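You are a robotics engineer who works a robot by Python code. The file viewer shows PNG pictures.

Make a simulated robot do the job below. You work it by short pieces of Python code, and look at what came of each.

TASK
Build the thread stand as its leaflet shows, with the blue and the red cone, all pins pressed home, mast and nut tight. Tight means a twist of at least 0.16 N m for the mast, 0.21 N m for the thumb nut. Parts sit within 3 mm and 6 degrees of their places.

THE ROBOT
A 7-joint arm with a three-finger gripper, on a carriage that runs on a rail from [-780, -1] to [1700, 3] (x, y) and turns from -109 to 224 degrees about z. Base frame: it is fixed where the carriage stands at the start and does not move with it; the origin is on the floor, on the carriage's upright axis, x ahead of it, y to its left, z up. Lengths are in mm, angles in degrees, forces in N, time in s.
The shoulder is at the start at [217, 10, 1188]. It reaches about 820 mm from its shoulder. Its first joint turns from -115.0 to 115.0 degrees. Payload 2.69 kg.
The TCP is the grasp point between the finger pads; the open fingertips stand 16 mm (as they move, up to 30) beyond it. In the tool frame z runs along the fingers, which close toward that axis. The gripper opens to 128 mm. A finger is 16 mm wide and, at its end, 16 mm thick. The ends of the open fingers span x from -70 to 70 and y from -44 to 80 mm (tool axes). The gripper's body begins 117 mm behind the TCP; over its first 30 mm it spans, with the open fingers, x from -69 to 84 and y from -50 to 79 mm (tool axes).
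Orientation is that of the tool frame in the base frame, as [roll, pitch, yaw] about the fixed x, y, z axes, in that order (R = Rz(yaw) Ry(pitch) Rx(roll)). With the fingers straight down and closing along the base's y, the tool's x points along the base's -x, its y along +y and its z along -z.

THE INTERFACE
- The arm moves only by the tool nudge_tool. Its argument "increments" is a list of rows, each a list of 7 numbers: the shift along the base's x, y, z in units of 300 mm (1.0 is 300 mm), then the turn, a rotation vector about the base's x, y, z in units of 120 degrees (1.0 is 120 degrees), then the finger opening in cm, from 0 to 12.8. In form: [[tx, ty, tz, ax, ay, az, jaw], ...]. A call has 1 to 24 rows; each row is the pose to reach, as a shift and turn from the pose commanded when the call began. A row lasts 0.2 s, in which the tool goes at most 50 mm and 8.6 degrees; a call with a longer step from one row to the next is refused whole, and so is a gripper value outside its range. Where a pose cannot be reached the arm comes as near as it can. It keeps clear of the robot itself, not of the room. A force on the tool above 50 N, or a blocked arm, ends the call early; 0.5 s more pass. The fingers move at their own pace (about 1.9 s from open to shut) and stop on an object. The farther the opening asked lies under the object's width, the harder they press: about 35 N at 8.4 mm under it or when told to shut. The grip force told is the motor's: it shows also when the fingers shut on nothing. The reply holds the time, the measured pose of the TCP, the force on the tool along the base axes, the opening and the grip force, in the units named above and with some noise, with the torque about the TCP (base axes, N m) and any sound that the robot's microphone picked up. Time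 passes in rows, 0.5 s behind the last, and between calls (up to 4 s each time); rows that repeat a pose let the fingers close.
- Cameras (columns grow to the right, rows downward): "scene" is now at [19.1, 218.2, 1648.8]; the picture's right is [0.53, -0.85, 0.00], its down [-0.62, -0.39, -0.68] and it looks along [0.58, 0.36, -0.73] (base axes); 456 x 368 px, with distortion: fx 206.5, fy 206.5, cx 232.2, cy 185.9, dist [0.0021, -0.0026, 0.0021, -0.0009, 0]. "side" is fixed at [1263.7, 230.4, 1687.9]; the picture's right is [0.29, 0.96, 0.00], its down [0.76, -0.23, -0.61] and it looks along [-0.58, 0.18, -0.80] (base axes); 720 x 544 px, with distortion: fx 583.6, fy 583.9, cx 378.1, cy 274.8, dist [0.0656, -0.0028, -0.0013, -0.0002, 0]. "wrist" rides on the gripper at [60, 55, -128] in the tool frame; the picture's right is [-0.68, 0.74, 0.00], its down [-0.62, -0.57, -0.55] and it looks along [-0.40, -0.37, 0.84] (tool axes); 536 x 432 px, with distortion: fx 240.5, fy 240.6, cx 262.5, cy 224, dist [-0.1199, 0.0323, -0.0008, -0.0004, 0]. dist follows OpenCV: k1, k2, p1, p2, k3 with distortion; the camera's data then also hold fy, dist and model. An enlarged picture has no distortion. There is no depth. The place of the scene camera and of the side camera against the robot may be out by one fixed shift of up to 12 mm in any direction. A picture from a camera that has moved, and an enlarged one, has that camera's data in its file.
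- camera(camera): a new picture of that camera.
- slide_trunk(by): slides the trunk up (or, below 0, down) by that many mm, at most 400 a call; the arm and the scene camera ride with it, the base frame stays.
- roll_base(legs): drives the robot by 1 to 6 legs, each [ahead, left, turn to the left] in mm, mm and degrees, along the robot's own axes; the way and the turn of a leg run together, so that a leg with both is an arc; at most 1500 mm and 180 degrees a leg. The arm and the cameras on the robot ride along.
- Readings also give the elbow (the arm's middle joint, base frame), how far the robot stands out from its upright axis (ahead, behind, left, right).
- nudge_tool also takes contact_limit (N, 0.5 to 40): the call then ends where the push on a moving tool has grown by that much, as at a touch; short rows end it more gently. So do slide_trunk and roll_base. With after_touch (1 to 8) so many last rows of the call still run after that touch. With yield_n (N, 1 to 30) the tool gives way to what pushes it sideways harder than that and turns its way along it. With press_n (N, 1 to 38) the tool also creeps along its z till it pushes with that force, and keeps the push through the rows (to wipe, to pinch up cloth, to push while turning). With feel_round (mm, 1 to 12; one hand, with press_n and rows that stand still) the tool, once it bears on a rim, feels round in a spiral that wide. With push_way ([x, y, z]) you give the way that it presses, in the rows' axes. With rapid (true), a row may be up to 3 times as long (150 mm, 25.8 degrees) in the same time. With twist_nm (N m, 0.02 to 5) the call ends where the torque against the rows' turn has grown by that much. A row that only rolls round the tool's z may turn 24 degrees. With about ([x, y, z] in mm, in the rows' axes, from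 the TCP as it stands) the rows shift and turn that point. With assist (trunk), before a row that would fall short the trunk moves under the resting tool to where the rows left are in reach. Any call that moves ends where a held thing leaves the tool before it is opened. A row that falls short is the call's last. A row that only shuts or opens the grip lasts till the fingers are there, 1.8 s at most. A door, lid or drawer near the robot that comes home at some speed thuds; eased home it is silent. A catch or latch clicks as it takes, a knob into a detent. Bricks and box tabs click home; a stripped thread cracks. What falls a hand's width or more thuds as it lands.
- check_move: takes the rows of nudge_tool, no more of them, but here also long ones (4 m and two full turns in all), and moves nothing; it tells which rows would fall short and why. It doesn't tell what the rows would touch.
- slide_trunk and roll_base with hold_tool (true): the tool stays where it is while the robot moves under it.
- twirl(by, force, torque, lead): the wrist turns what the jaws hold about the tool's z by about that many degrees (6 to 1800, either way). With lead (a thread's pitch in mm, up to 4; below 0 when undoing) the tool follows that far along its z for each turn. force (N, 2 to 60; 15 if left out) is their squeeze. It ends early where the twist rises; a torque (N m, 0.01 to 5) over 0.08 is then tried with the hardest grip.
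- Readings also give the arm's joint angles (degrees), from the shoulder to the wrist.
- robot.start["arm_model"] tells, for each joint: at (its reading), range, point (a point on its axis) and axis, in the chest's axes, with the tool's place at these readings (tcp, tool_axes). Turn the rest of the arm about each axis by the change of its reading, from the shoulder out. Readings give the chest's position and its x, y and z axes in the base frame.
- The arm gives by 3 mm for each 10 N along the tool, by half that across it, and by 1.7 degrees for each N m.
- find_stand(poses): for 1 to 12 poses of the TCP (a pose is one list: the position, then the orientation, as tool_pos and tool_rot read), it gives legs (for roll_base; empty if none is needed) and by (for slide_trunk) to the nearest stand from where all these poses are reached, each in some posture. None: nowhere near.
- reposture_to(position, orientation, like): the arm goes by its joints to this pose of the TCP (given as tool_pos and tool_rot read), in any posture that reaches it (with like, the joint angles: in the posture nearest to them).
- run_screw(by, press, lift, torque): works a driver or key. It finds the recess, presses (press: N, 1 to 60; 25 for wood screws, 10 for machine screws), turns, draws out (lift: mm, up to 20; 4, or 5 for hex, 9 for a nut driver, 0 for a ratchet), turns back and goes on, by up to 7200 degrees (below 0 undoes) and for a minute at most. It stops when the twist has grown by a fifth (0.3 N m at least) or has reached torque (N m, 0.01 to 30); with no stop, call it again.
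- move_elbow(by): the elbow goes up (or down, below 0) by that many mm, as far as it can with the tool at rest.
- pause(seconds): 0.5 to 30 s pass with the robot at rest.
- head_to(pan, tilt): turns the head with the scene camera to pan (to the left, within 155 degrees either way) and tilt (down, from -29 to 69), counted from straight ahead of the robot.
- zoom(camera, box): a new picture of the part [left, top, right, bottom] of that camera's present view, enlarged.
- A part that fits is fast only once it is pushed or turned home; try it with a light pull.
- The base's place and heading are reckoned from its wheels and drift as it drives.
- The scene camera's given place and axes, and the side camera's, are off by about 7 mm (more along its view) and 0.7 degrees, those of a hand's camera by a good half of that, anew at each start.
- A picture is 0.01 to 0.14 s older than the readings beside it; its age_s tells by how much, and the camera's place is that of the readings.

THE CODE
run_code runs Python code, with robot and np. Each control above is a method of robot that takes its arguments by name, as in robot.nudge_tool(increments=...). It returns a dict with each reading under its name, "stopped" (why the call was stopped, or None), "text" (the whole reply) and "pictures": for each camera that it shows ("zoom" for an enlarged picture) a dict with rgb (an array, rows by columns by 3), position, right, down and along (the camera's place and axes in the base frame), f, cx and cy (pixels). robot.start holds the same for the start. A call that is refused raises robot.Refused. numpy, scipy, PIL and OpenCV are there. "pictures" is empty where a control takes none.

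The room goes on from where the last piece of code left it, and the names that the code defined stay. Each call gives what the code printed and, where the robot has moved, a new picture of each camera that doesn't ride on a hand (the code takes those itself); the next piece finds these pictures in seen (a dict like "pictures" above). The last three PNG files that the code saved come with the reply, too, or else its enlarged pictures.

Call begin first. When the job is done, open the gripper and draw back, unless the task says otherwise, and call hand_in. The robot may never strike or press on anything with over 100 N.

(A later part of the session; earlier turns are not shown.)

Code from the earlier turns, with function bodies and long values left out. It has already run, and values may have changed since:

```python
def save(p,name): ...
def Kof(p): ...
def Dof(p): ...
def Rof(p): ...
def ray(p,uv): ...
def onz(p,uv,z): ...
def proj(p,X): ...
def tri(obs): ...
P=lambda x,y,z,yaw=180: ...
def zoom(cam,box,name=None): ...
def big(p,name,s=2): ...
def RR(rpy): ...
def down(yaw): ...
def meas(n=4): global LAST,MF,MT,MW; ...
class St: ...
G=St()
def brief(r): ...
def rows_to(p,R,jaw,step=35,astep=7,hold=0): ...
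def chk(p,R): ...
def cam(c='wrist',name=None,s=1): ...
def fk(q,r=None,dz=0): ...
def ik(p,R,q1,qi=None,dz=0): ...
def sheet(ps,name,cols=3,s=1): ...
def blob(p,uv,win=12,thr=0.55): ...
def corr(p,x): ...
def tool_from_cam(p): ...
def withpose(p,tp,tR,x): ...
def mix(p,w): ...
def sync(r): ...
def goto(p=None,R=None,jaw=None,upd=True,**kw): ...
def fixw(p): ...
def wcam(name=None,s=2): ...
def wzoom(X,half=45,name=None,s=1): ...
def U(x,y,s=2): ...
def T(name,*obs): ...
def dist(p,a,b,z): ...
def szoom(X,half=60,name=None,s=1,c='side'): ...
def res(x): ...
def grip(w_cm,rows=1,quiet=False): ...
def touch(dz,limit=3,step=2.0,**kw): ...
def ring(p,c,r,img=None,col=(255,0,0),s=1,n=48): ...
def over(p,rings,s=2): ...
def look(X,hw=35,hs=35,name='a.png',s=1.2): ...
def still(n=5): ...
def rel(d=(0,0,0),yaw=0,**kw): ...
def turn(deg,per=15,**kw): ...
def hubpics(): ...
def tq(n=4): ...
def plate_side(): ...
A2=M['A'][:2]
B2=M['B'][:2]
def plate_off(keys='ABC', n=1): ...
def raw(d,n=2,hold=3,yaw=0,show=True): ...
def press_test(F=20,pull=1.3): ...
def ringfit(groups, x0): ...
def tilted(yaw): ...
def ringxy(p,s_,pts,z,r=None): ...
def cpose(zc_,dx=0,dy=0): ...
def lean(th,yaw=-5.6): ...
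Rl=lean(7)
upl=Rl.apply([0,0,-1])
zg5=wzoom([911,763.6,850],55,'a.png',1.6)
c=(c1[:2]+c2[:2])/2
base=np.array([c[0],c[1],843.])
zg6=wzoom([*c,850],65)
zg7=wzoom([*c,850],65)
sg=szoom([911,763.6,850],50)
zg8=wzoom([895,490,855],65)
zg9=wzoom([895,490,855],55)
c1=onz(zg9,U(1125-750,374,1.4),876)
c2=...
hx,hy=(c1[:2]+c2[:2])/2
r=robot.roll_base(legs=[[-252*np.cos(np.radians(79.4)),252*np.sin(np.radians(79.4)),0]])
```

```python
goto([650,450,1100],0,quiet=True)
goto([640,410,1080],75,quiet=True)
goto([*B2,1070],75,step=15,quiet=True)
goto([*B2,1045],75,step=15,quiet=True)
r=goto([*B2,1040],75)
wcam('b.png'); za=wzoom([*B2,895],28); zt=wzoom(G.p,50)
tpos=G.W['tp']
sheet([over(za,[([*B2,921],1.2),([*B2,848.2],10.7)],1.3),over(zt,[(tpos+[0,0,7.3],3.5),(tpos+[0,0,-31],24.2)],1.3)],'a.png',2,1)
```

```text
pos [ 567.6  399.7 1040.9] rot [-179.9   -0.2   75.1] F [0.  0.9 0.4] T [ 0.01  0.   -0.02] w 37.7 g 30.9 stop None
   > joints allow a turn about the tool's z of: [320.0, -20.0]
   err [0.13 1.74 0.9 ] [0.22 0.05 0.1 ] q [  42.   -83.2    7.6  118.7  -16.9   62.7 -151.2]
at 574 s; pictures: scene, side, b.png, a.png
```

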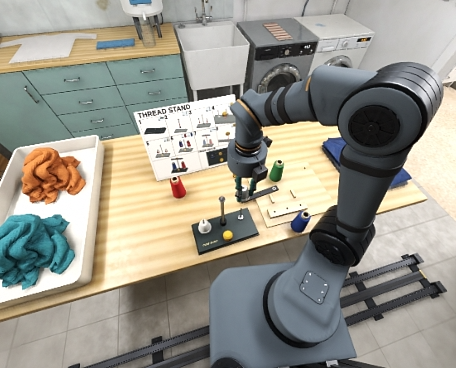

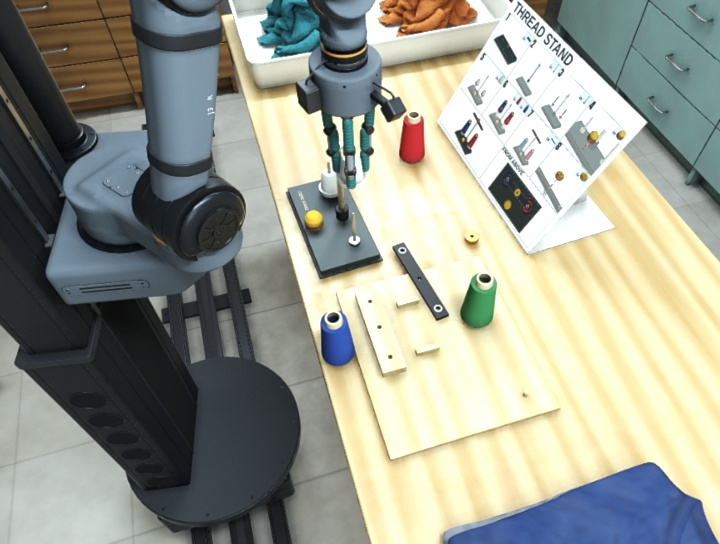

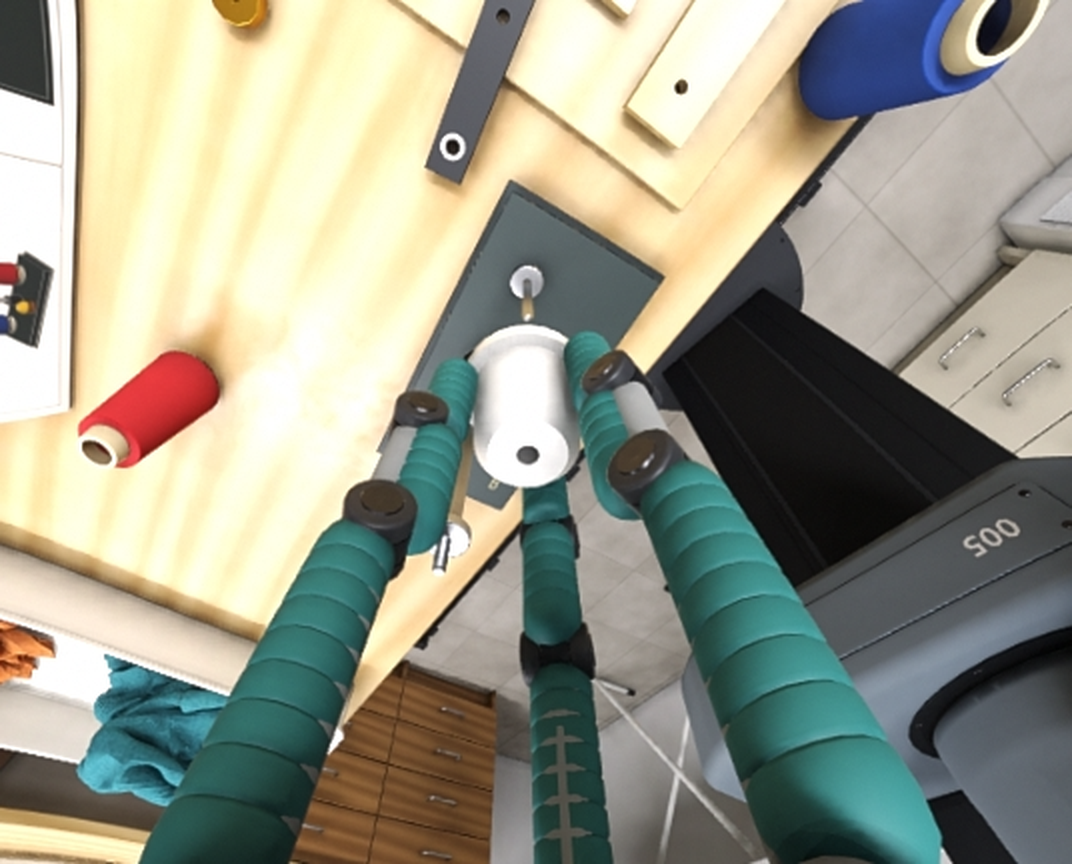

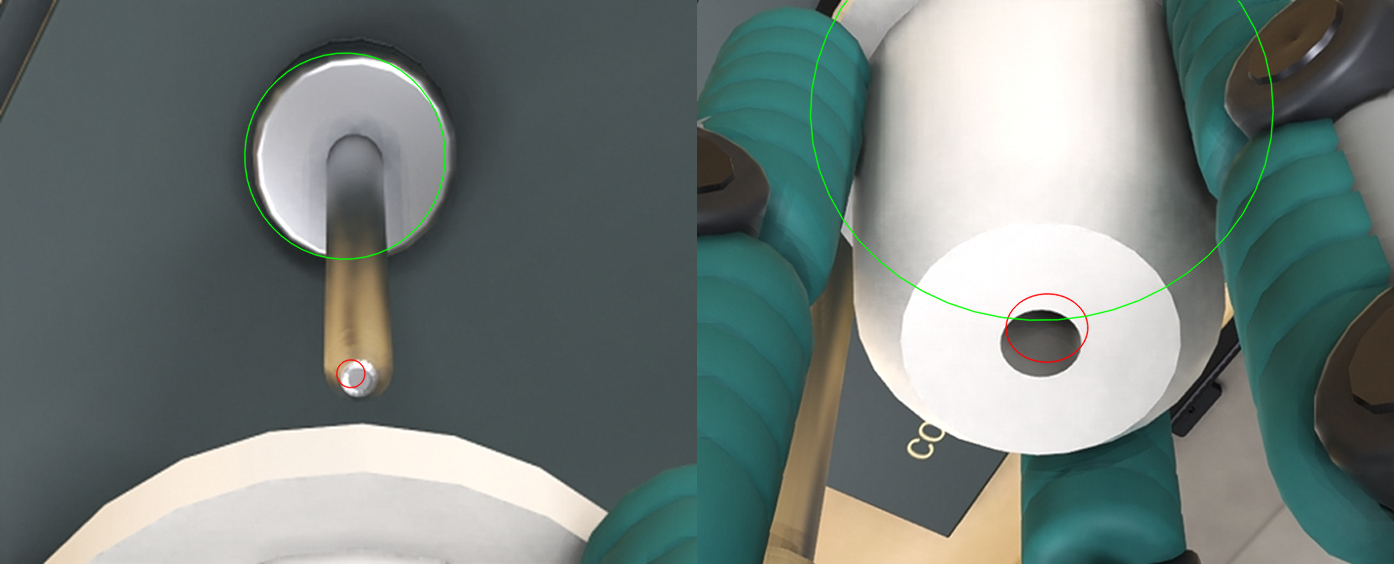

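```python
a1=onz(za,U(359,377,1.3),921); a2=onz(za,U(355,158,1.3),848.2); print(a1,a2,tpos)
d=(a1+a2)[:2]/2-tpos[:2]; print(d)
rel([d[0],d[1],-60],step=12,quiet=True)
r=rel([0,0,-10],step=3,contact_limit=3)
r=touch(-30,3,1.3); still(3)
if not r['stopped']:
    r=touch(-30,3,1.3); still(3)
za,sa=look([*B2,890],50,40)
```

```text
[567.61 397.16 921.  ] [568.05 396.99 848.2 ] [ 567.53  398.27 1040.32]
[ 0.3  -1.19]
pos [567.4 397.4 970.1] rot [-179.9    0.    75.1] F [-0.6 -0.1 -0.1] T [0.   0.   0.04] w 37.7 g 30.8 stop None
   > joints allow a turn about the tool's z of: [320.0, -20.0]
   err [-0.39  0.34 -0.05] [-0.01  0.09  0.08] q [  43.1  -84.3   15.7  126.1  -11.5   44.3 -145.7]
pos [568.7 397.4 940.6] rot [-180.     0.    75.1] F [0.  1.2 0.5] T [ 0.01 -0.06  0.01] w 37.7 g 30.7 stop None
   > joints allow a turn about the tool's z of: [320.0, -30.0]
pos [568.8 397.4 940.6] rot [-179.9   -0.1   75.1] F [ 0.4 -0.5 -0.1] T [ 0.02 -0.02 -0.02] w 37.7 g 30.7 stop None
   > mean force: [-0.07, 0.44, -0.24]
   > joints allow a turn about the tool's z of: [320.0, -30.0]
pos [568.6 397.1 911.8] rot [-179.8    0.    75.2] F [ 0.   2.2 -0.2] T [-0.02  0.02  0.01] w 37.4 g 30.5 stop None
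   > joints allow a turn about the tool's z of: [320.0, -30.0]
pos [568.6 397.1 911.7] rot [-179.8    0.    75.2] F [0.1 1.6 0.4] T [0.01 0.   0.04] w 37.4 g 30.8 stop None
   > mean force: [0.34, 1.77, 0.11]
   > joints allow a turn about the tool's z of: [320.0, -30.0]
at 588 s; pictures: scene, side, a.png
```

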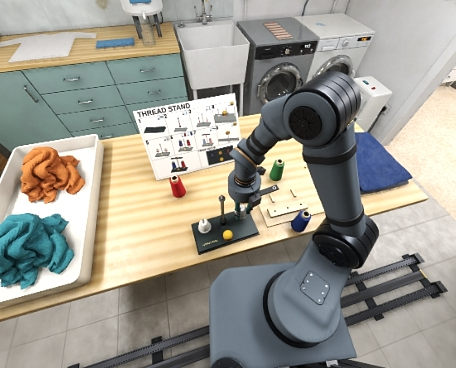

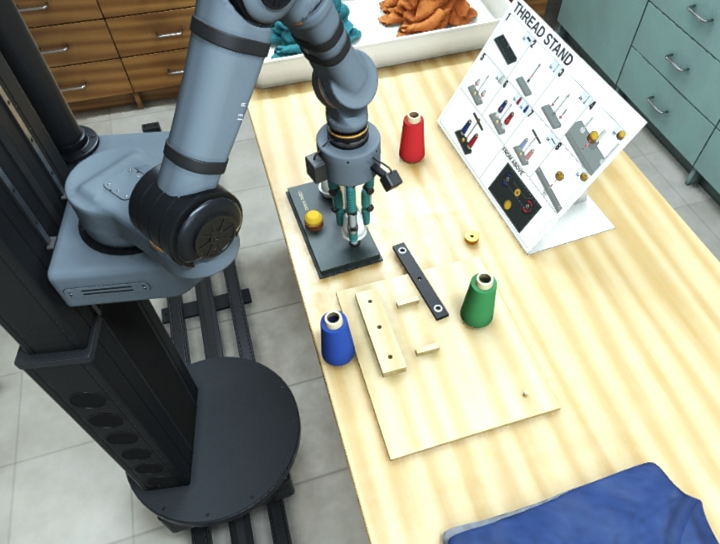

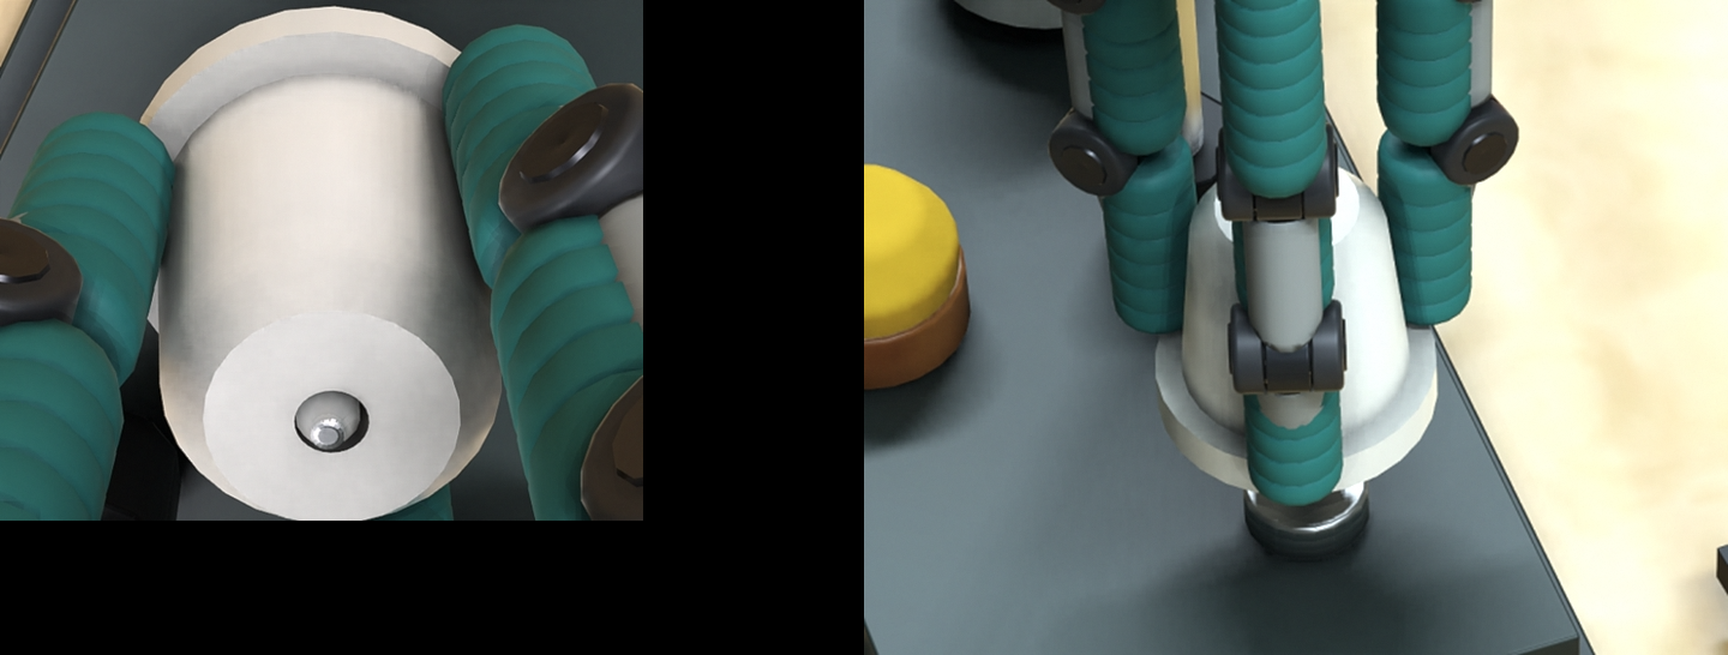

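```python
rel([0.1,0.5,0],quiet=True)
r=touch(-28,4,1.2); press_test(6,0)
grip(5.2,2)
G.p[2]=G.last['tool_pos'][2]
goto(G.p+[0,0,70],step=7,quiet=True,contact_limit=5)
goto([640,410,1060],75,quiet=True)
goto([700,400,1060],-20,quiet=True,jaw=8.0)
szoom([496,380,880],60,'a.png',1.3)
chk([777,308,1010],-50)
```

```text
pos [568.4 397.  886.1] rot [-179.8   -0.1   75.1] F [-0.1  0.4  0.7] T [ 0.   -0.02  0.02] w 37.4 g 30.8 stop stopped in row 24: the force on the tool changed by as much as was asked; the commanded pose now lies on the row's line, as far along as the tool got
   > joints allow a turn about the tool's z of: [320.0, -30.0]
   > stopped in row 24: the force on the tool changed by as much as was asked; the commanded pose now lies on the row's line, as far along as the tool got
  raw [ 0.   0.  -1.5] cmd z 884.6 pos [568.6, 397.0, 886.1] F [-0.2, 0.18, 5.68] T [0.02, -0.01, 0.0]  []
  raw [ 0.   0.  -1.5] cmd z 883.1 pos [568.6, 396.9, 886.1] F [0.23, -0.01, 8.97] T [-0.02, -0.03, -0.01]  []
  raw [0. 0. 3.] cmd z 886.1 pos [568.7, 396.9, 886.1] F [0.1, 0.35, -0.3] T [0.02, 0.0, 0.02]  []
pos [568.7 397.  886.2] rot [-179.8    0.    75.1] F [ 0.4 -0.8 -0.7] T [ 0.    0.   -0.03] w 51.5 g 0.0 stop None
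   > mean force: [0.02, -0.01, 0.1]
   > joints allow a turn about the tool's z of: [320.0, -30.0]
every row is in reach
at 607 s; pictures: scene, side, a.png
```

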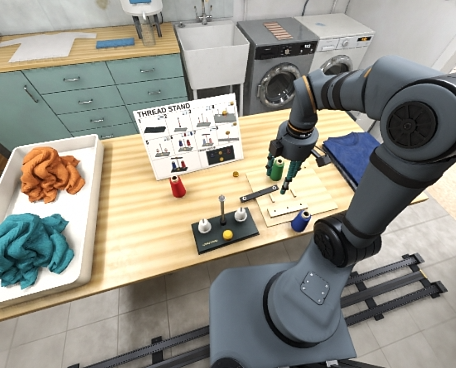

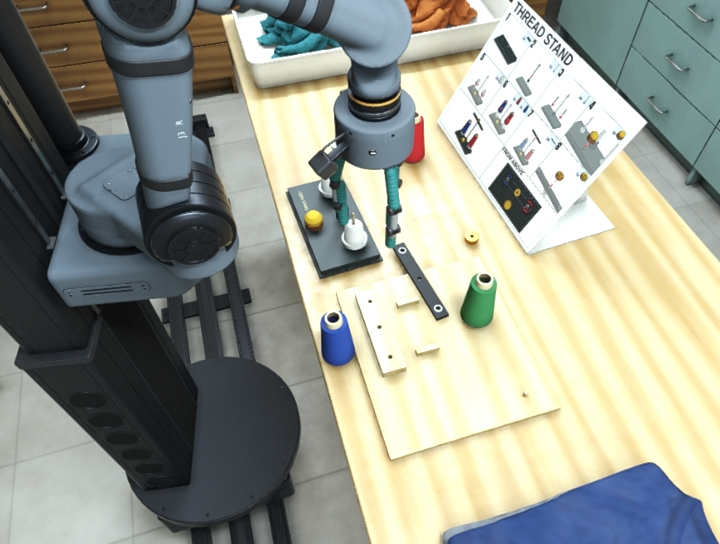

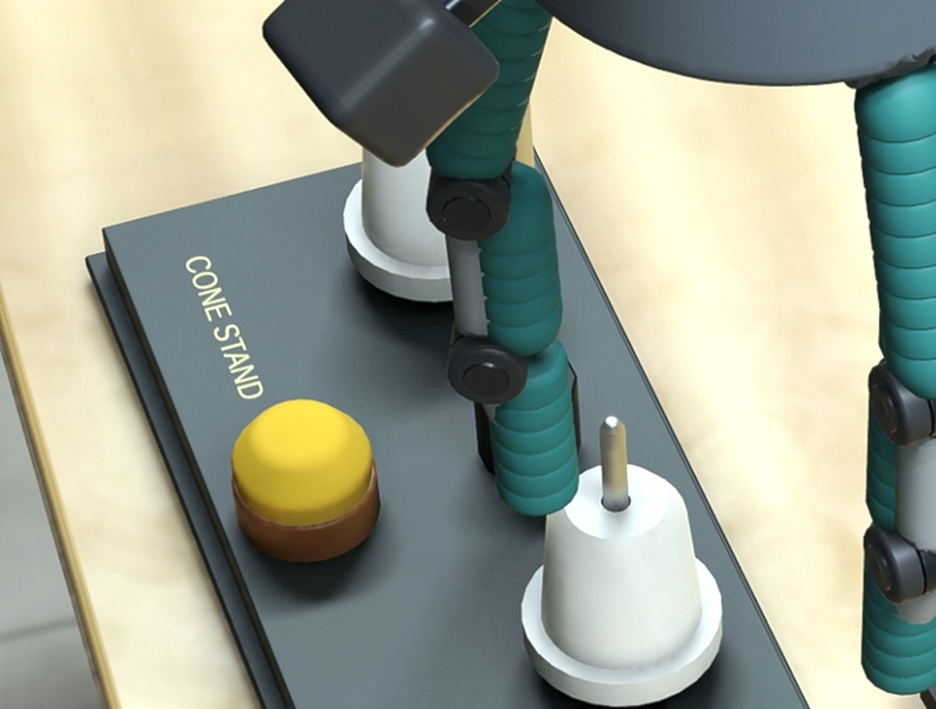

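```python
sbl=szoom([777,308,885],50)
goto([777,330,1030],-50,quiet=True)
r=goto([777,308,1000],-50)
wcam('b.png'); zbl=wzoom([777,308,890],70)
sheet([zbl,sbl],'a.png',2,1.3)
```

```text
pos [777.2 308.1 999.2] rot [180.   -0.1 -49.8] F [-0.2  0.3  0.3] T [0.   0.02 0.03] w 79.4 g 0.1 stop None
   > joints allow a turn about the tool's z of: [240.0, -110.0]
   err [ 0.2  0.1 -0.8] [-0.08 -0.06  0.2 ] q [ 64.4 -64.4  -0.8 140.2 -12.5  47.2 -62.6]
at 609 s; pictures: scene, side, b.png, a.png
```

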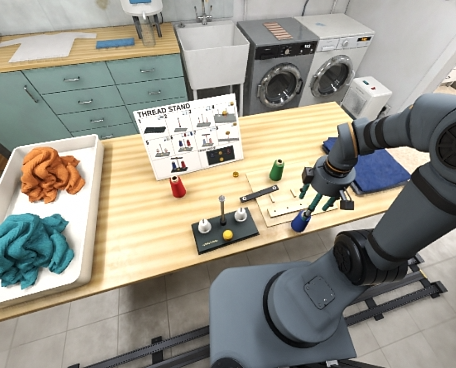

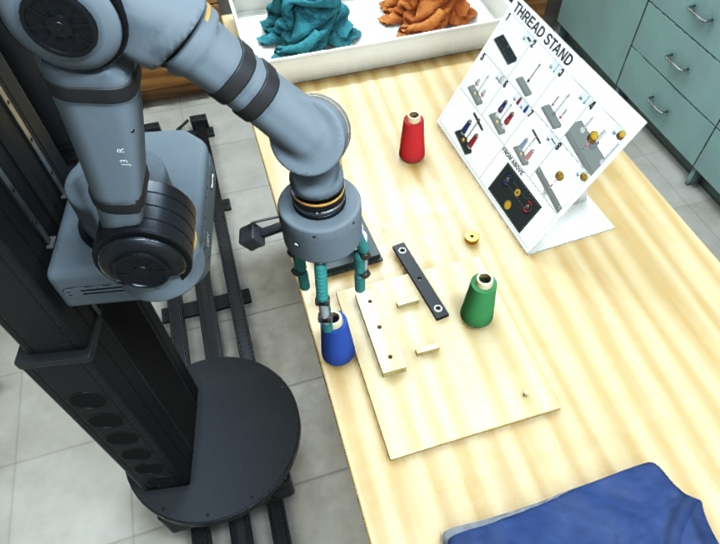

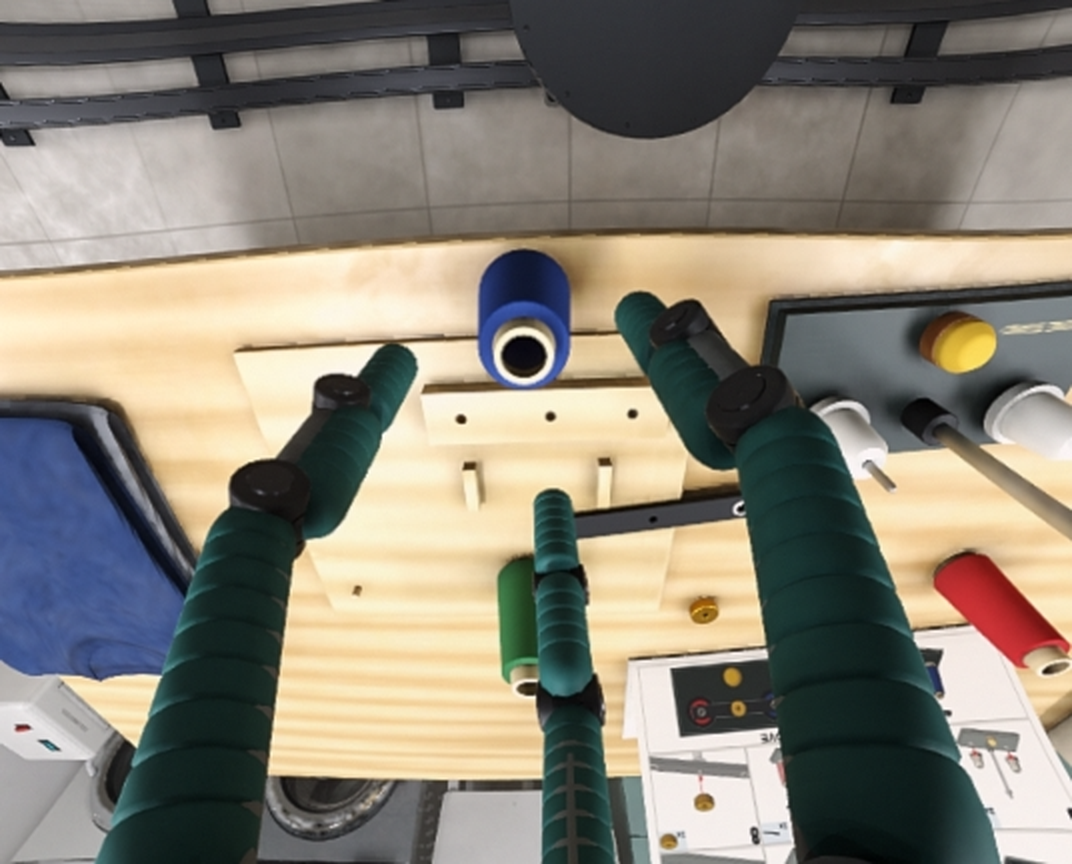

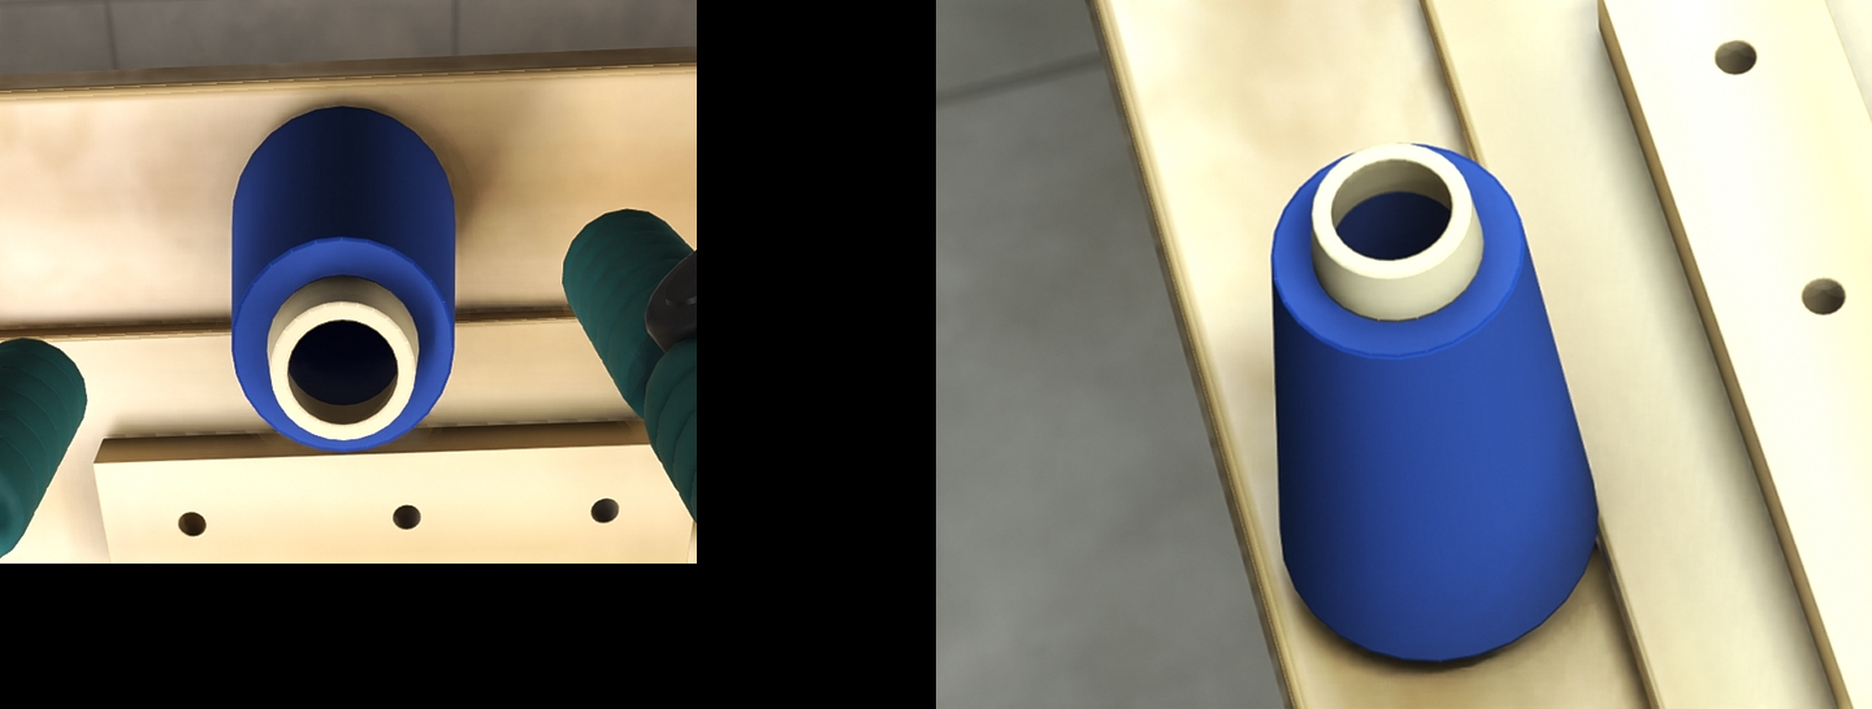

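```python
X=T('blue',(zbl,U(343,370,1.3)),(sbl,U(1391-936,209,1.3)))
c1=onz(zbl,U(343,370,1.3),931.5); print(c1)
for z in (919.5,): print(ringxy(zbl,1.3,[(343,237),(233,345),(455,340),(343,452),(265,268),(422,266),(265,420),(422,420)],z))
for z in (826,): print(ringxy(zbl,1.3,[(343,106),(240,180),(447,175),(275,130),(410,128)],z))
bx,by=(X[:2]+c1[:2])/2
goto([bx,by,960],-50,step=10,quiet=True,contact_limit=3)
goto([bx,by,930],-50,step=8,quiet=True,contact_limit=3)
r=goto([bx,by,900],-50,step=6,contact_limit=3)
wcam('a.png')
```

```text
blue [778.26 308.54 931.73] [0.13, 0.13]
[778.31 308.51 931.5 ]
[778.08 309.37  21.  ]
[777.57 311.92  28.54]
pos [777.3 308.3 899.6] rot [179.7   0.2 -50. ] F [-0.8  0.3  0.2] T [-0.01 -0.02 -0.03] w 79.4 g 0.1 stop None
   > joints allow a turn about the tool's z of: [230.0, -120.0]
   err [-0.99 -0.23 -0.4 ] [-0.04  0.36  0.  ] q [ 79.1 -81.2  22.8 139.1  -4.2  21.  -54.5]
at 615 s; pictures: scene, side, a.png
```

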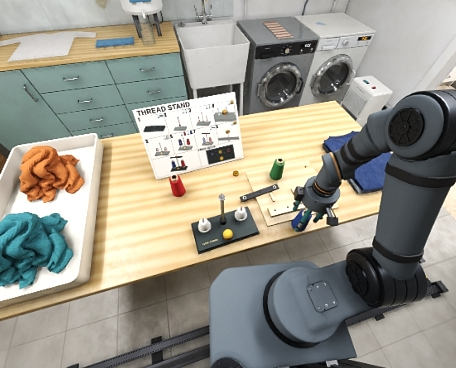

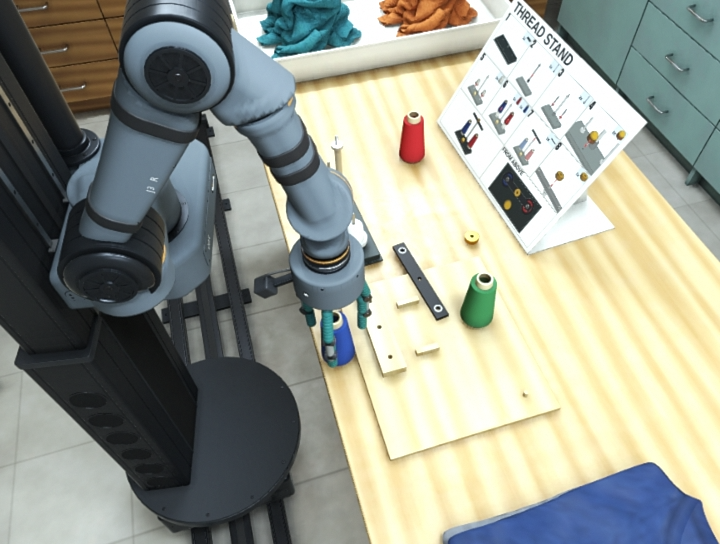

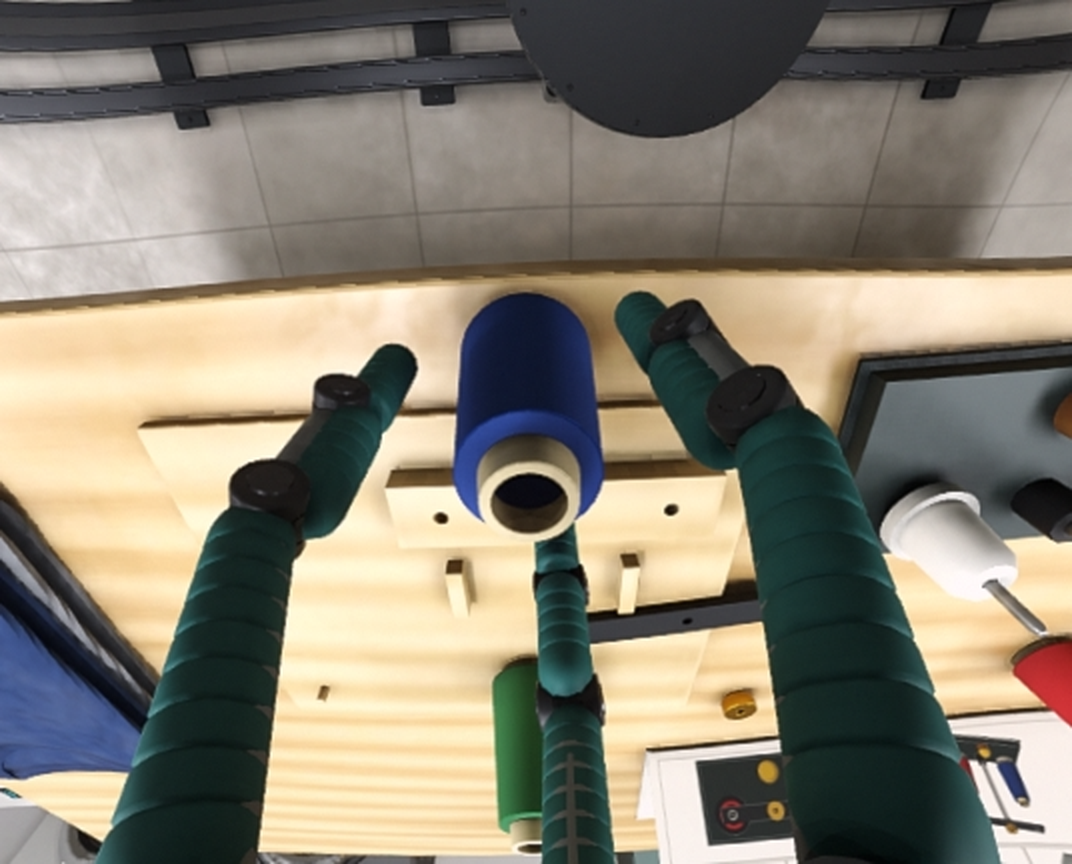

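```python
grip(5.8,2); grip(5.2,2); r=grip(4.7,2)
r=grip(round(r['width']/10-0.65,2),3)
wcam(); z0=wzoom(G.p+[0,0,20],70); tp0=G.W['tp']
rel([0,0,25],step=4); still(5)
wcam(); z1_=wzoom(G.p+[0,0,20],70)
sheet([z0,z1_],'a.png',2,1.3)
```

```text
pos [777.3 308.4 899.6] rot [179.7   0.2 -50. ] F [ 0.4 -0.6  0.6] T [-0.02  0.    0.  ] w 57.6 g 0.0 stop None
   > mean force: [0.09, -0.1, -0.2]
   > joints allow a turn about the tool's z of: [220.0, -120.0]
pos [777.3 308.4 899.6] rot [179.7   0.2 -50. ] F [ 0.5 -0.5 -0.2] T [ 0.01 -0.01  0.02] w 51.8 g 0.0 stop None
   > mean force: [0.42, -0.14, -0.17]
   > joints allow a turn about the tool's z of: [220.0, -120.0]
pos [777.3 308.6 899.6] rot [179.7   0.2 -50. ] F [0.7 0.2 0.5] T [0.01 0.02 0.  ] w 48.4 g 6.0 stop None
   > mean force: [0.04, 0.5, -0.07]
   > joints allow a turn about the tool's z of: [220.0, -120.0]
pos [777.3 308.6 899.6] rot [179.7   0.2 -50. ] F [ 0.1  0.3 -0.1] T [ 0.02 -0.01 -0.03] w 48.4 g 20.6 stop None
   > mean force: [-0.11, 0.29, 0.26]
   > joints allow a turn about the tool's z of: [220.0, -120.0]
pos [778.2 308.7 925.2] rot [179.7   0.2 -50. ] F [ 0.   0.9 -1.2] T [0.03 0.01 0.01] w 48.4 g 20.4 stop None
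   > joints allow a turn about the tool's z of: [230.0, -110.0]
   err [0.01 0.2  0.24] [-0.04  0.32  0.  ] q [ 78.3 -80.4  16.6 138.1  -6.7  29.4 -56.4]
pos [778.2 308.8 924.9] rot [179.7   0.2 -50. ] F [-0.3 -0.3 -1.1] T [0.   0.03 0.02] w 48.4 g 20.0 stop None
   > mean force: [0.0, 0.01, -0.66]
   > joints allow a turn about the tool's z of: [230.0, -110.0]
at 622 s; pictures: scene, side, a.png
```

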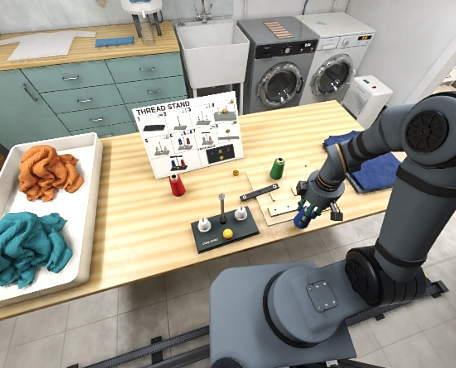

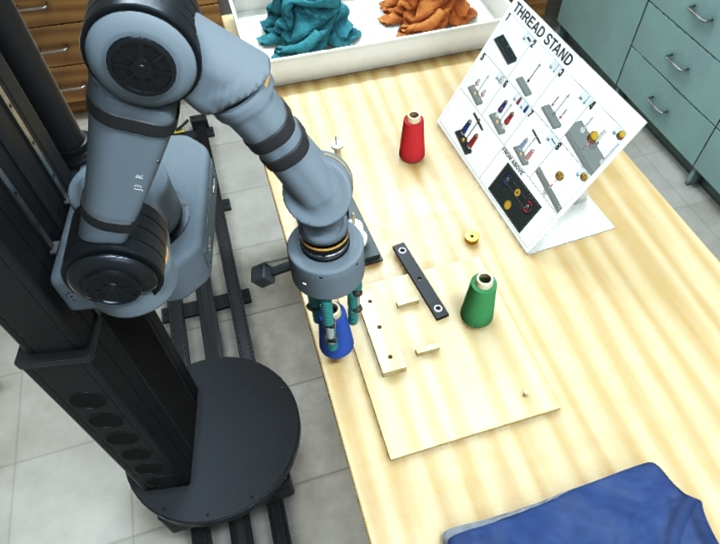

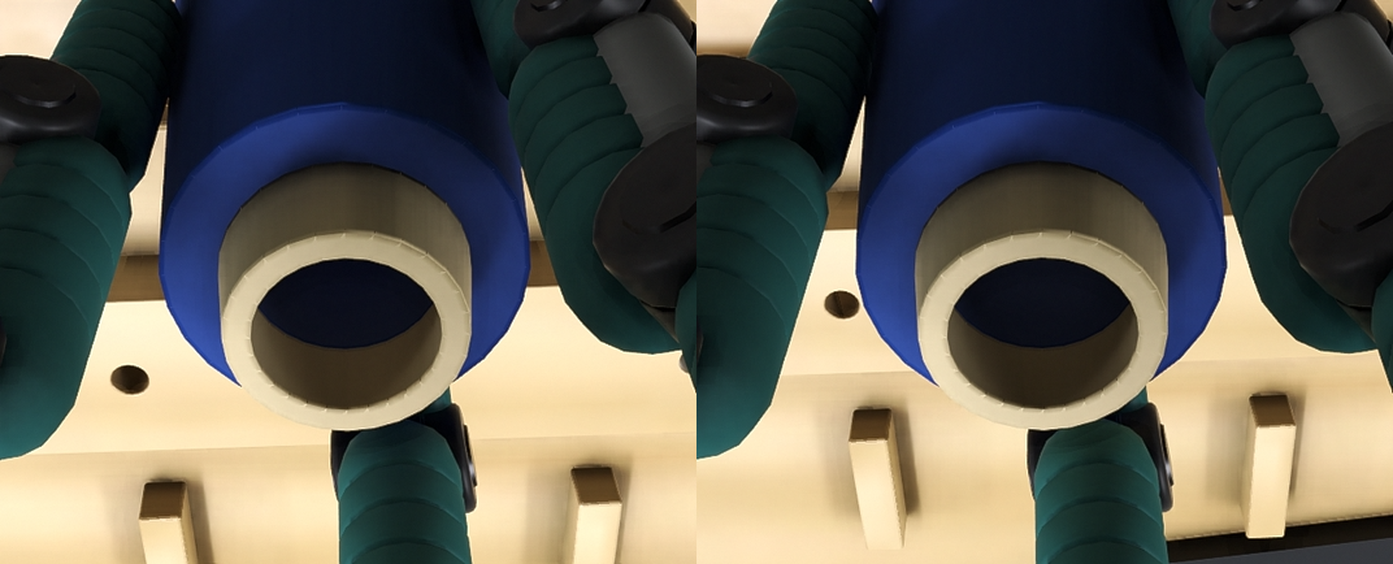

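```python
goto([770,340,1000],-50,step=20,quiet=True)
goto([740,420,1050],-60,step=20,quiet=True)
goto([600,505,1055],-86.4,step=20,quiet=True)
goto([424,495,1055],-86.4,step=20,quiet=True)
goto([424,392,1055],-86.4,step=15,quiet=True)
r=goto([424,391,1030],-86.4,step=10)
wcam('b.png'); za=wzoom([*A2,890],45); zt=wzoom(G.p+[0,0,20],70); sa=szoom([*A2,930],50)
tpos=G.W['tp']
sheet([over(za,[([424,391,856],24),([424,391,848],24)],1.2),over(zt,[(tpos+[0,0,31.5],10.5)],1.2),over(sa,[([423.2,389.1,921],1.2),([423.2,389.1,tpos[2]-74],28.5),([423.2,389.1,tpos[2]+31.5],10.5)],1.2)],'a.png',2,1)
```

```text
pos [ 424.5  391.  1029.8] rot [179.9  -0.2 -86.5] F [-0.6 -0.8 -0.3] T [0.   0.04 0.03] w 48.4 g 20.6 stop None
   > joints allow a turn about the tool's z of: [150.0, -200.0]
   err [ 0.5  0.  -0.2] [-0.21  0.09 -0.1 ] q [ 29.7 -91.4  17.8 103.5 -18.7  69.   28.8]
at 633 s; pictures: scene, side, b.png, a.png
```

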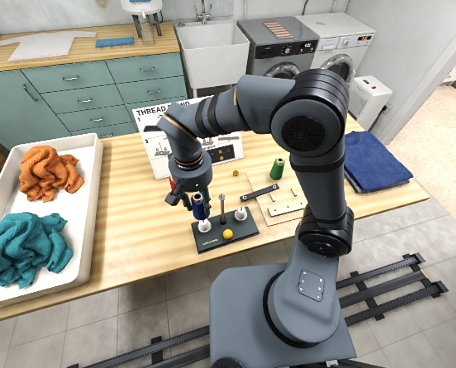

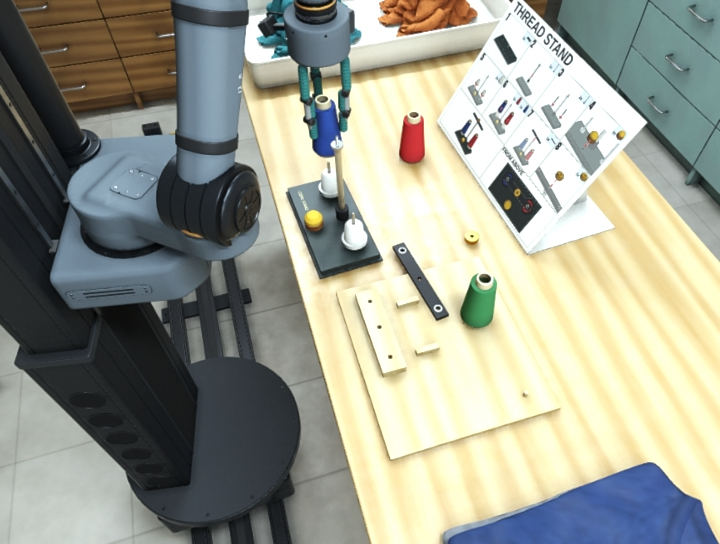

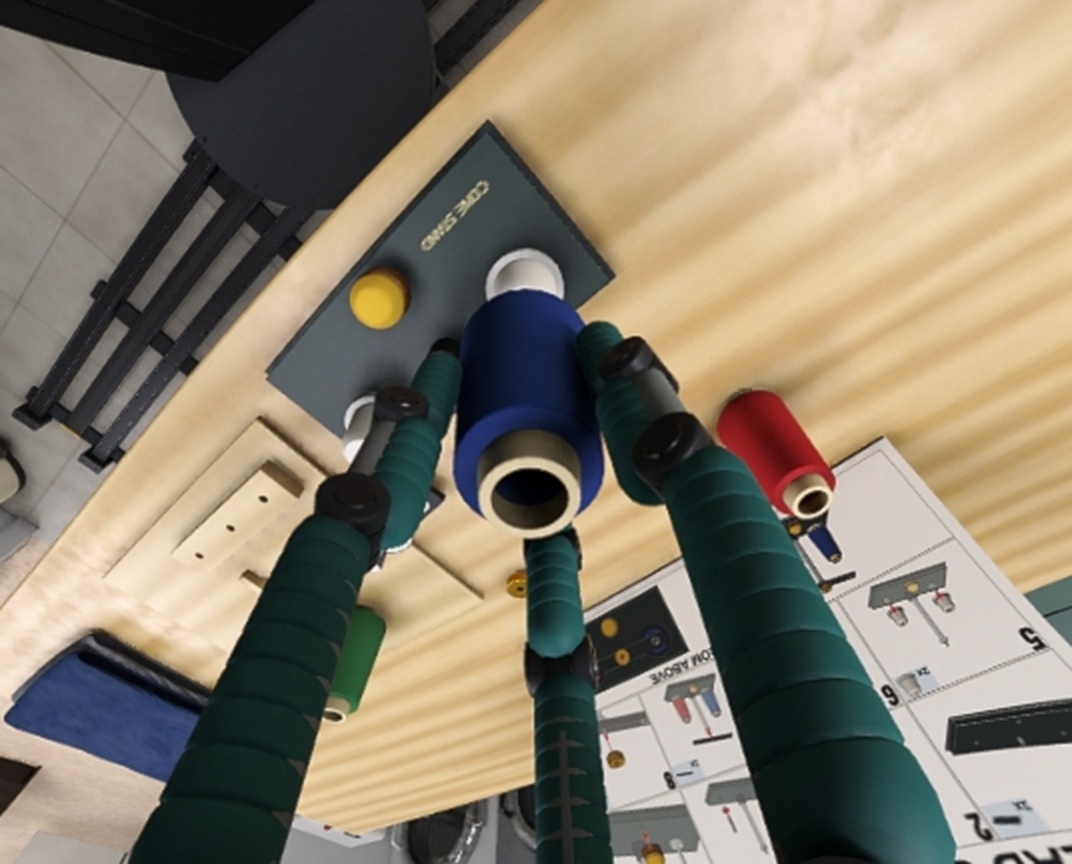

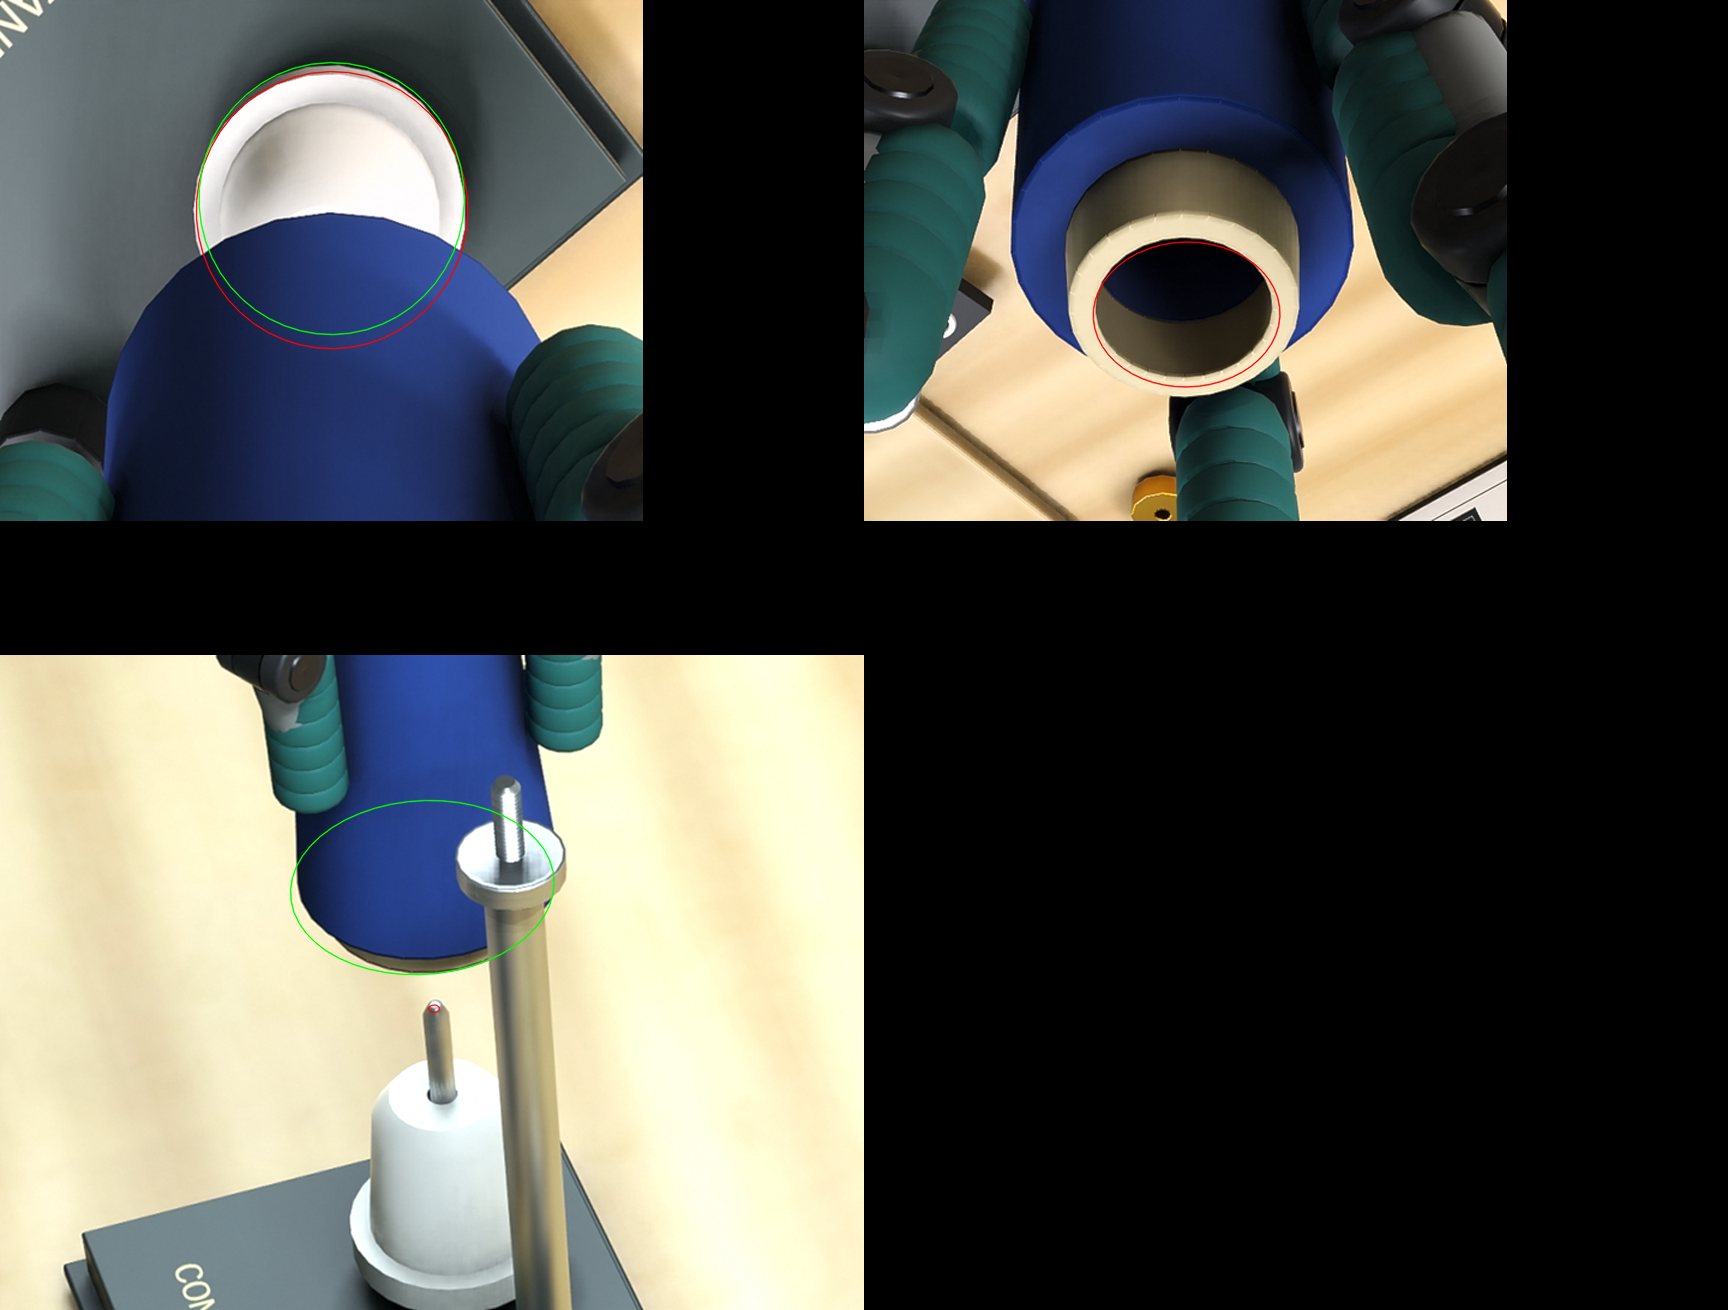

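```python
r=goto([424.2,390.5,985],-86.4,step=5,contact_limit=3,upd=False)
if not r['stopped']: r=touch(-30,3,1.3); still(3)
if not r['stopped']: r=touch(-26,4,1.1); still(3)
za,sa=look([*A2,880],60,45)
```

```text
pos [424.  391.  984.2] rot [179.9  -0.1 -86.5] F [ 0.9 -0.7 -0.7] T [ 0.01  0.01 -0.02] w 48.4 g 21.0 stop None
   > joints allow a turn about the tool's z of: [150.0, -200.0]
   err [-0.2  0.5 -0.8] [-0.11  0.09 -0.1 ] q [ 37.1 -98.5  25.6 103.5 -15.7  59.6  31.4]
pos [425.4 390.2 953.6] rot [179.9  -0.1 -86.5] F [ 0.1  0.8 -0.3] T [0.   0.02 0.02] w 48.4 g 20.0 stop None
   > joints allow a turn about the tool's z of: [140.0, -200.0]
pos [425.3 390.4 953.8] rot [179.9  -0.1 -86.5] F [ 0.3 -0.1  0. ] T [0.03 0.02 0.02] w 48.4 g 20.3 stop None
   > mean force: [0.08, -0.18, -1.02]
   > joints allow a turn about the tool's z of: [140.0, -200.0]
pos [423.8 391.  935.9] rot [179.8  -0.1 -86.5] F [0.3 0.  0.2] T [-0.02  0.03 -0.01] w 48.4 g 20.1 stop stopped in row 21: the force on the tool changed by as much as was asked; the commanded pose now lies on the row's line, as far along as the tool got
   > joints allow a turn about the tool's z of: [140.0, -210.0]
   > stopped in row 21: the force on the tool changed by as much as was asked; the commanded pose now lies on the row's line, as far along as the tool got
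pos [423.8 391.  935.9] rot [179.9  -0.1 -86.5] F [ 0.5 -0.2 -0.1] T [ 0.06  0.02 -0.02] w 48.4 g 20.4 stop None
   > mean force: [-0.55, 0.39, 0.07]
   > joints allow a turn about the tool's z of: [140.0, -210.0]
at 646 s; pictures: scene, side, a.png
```

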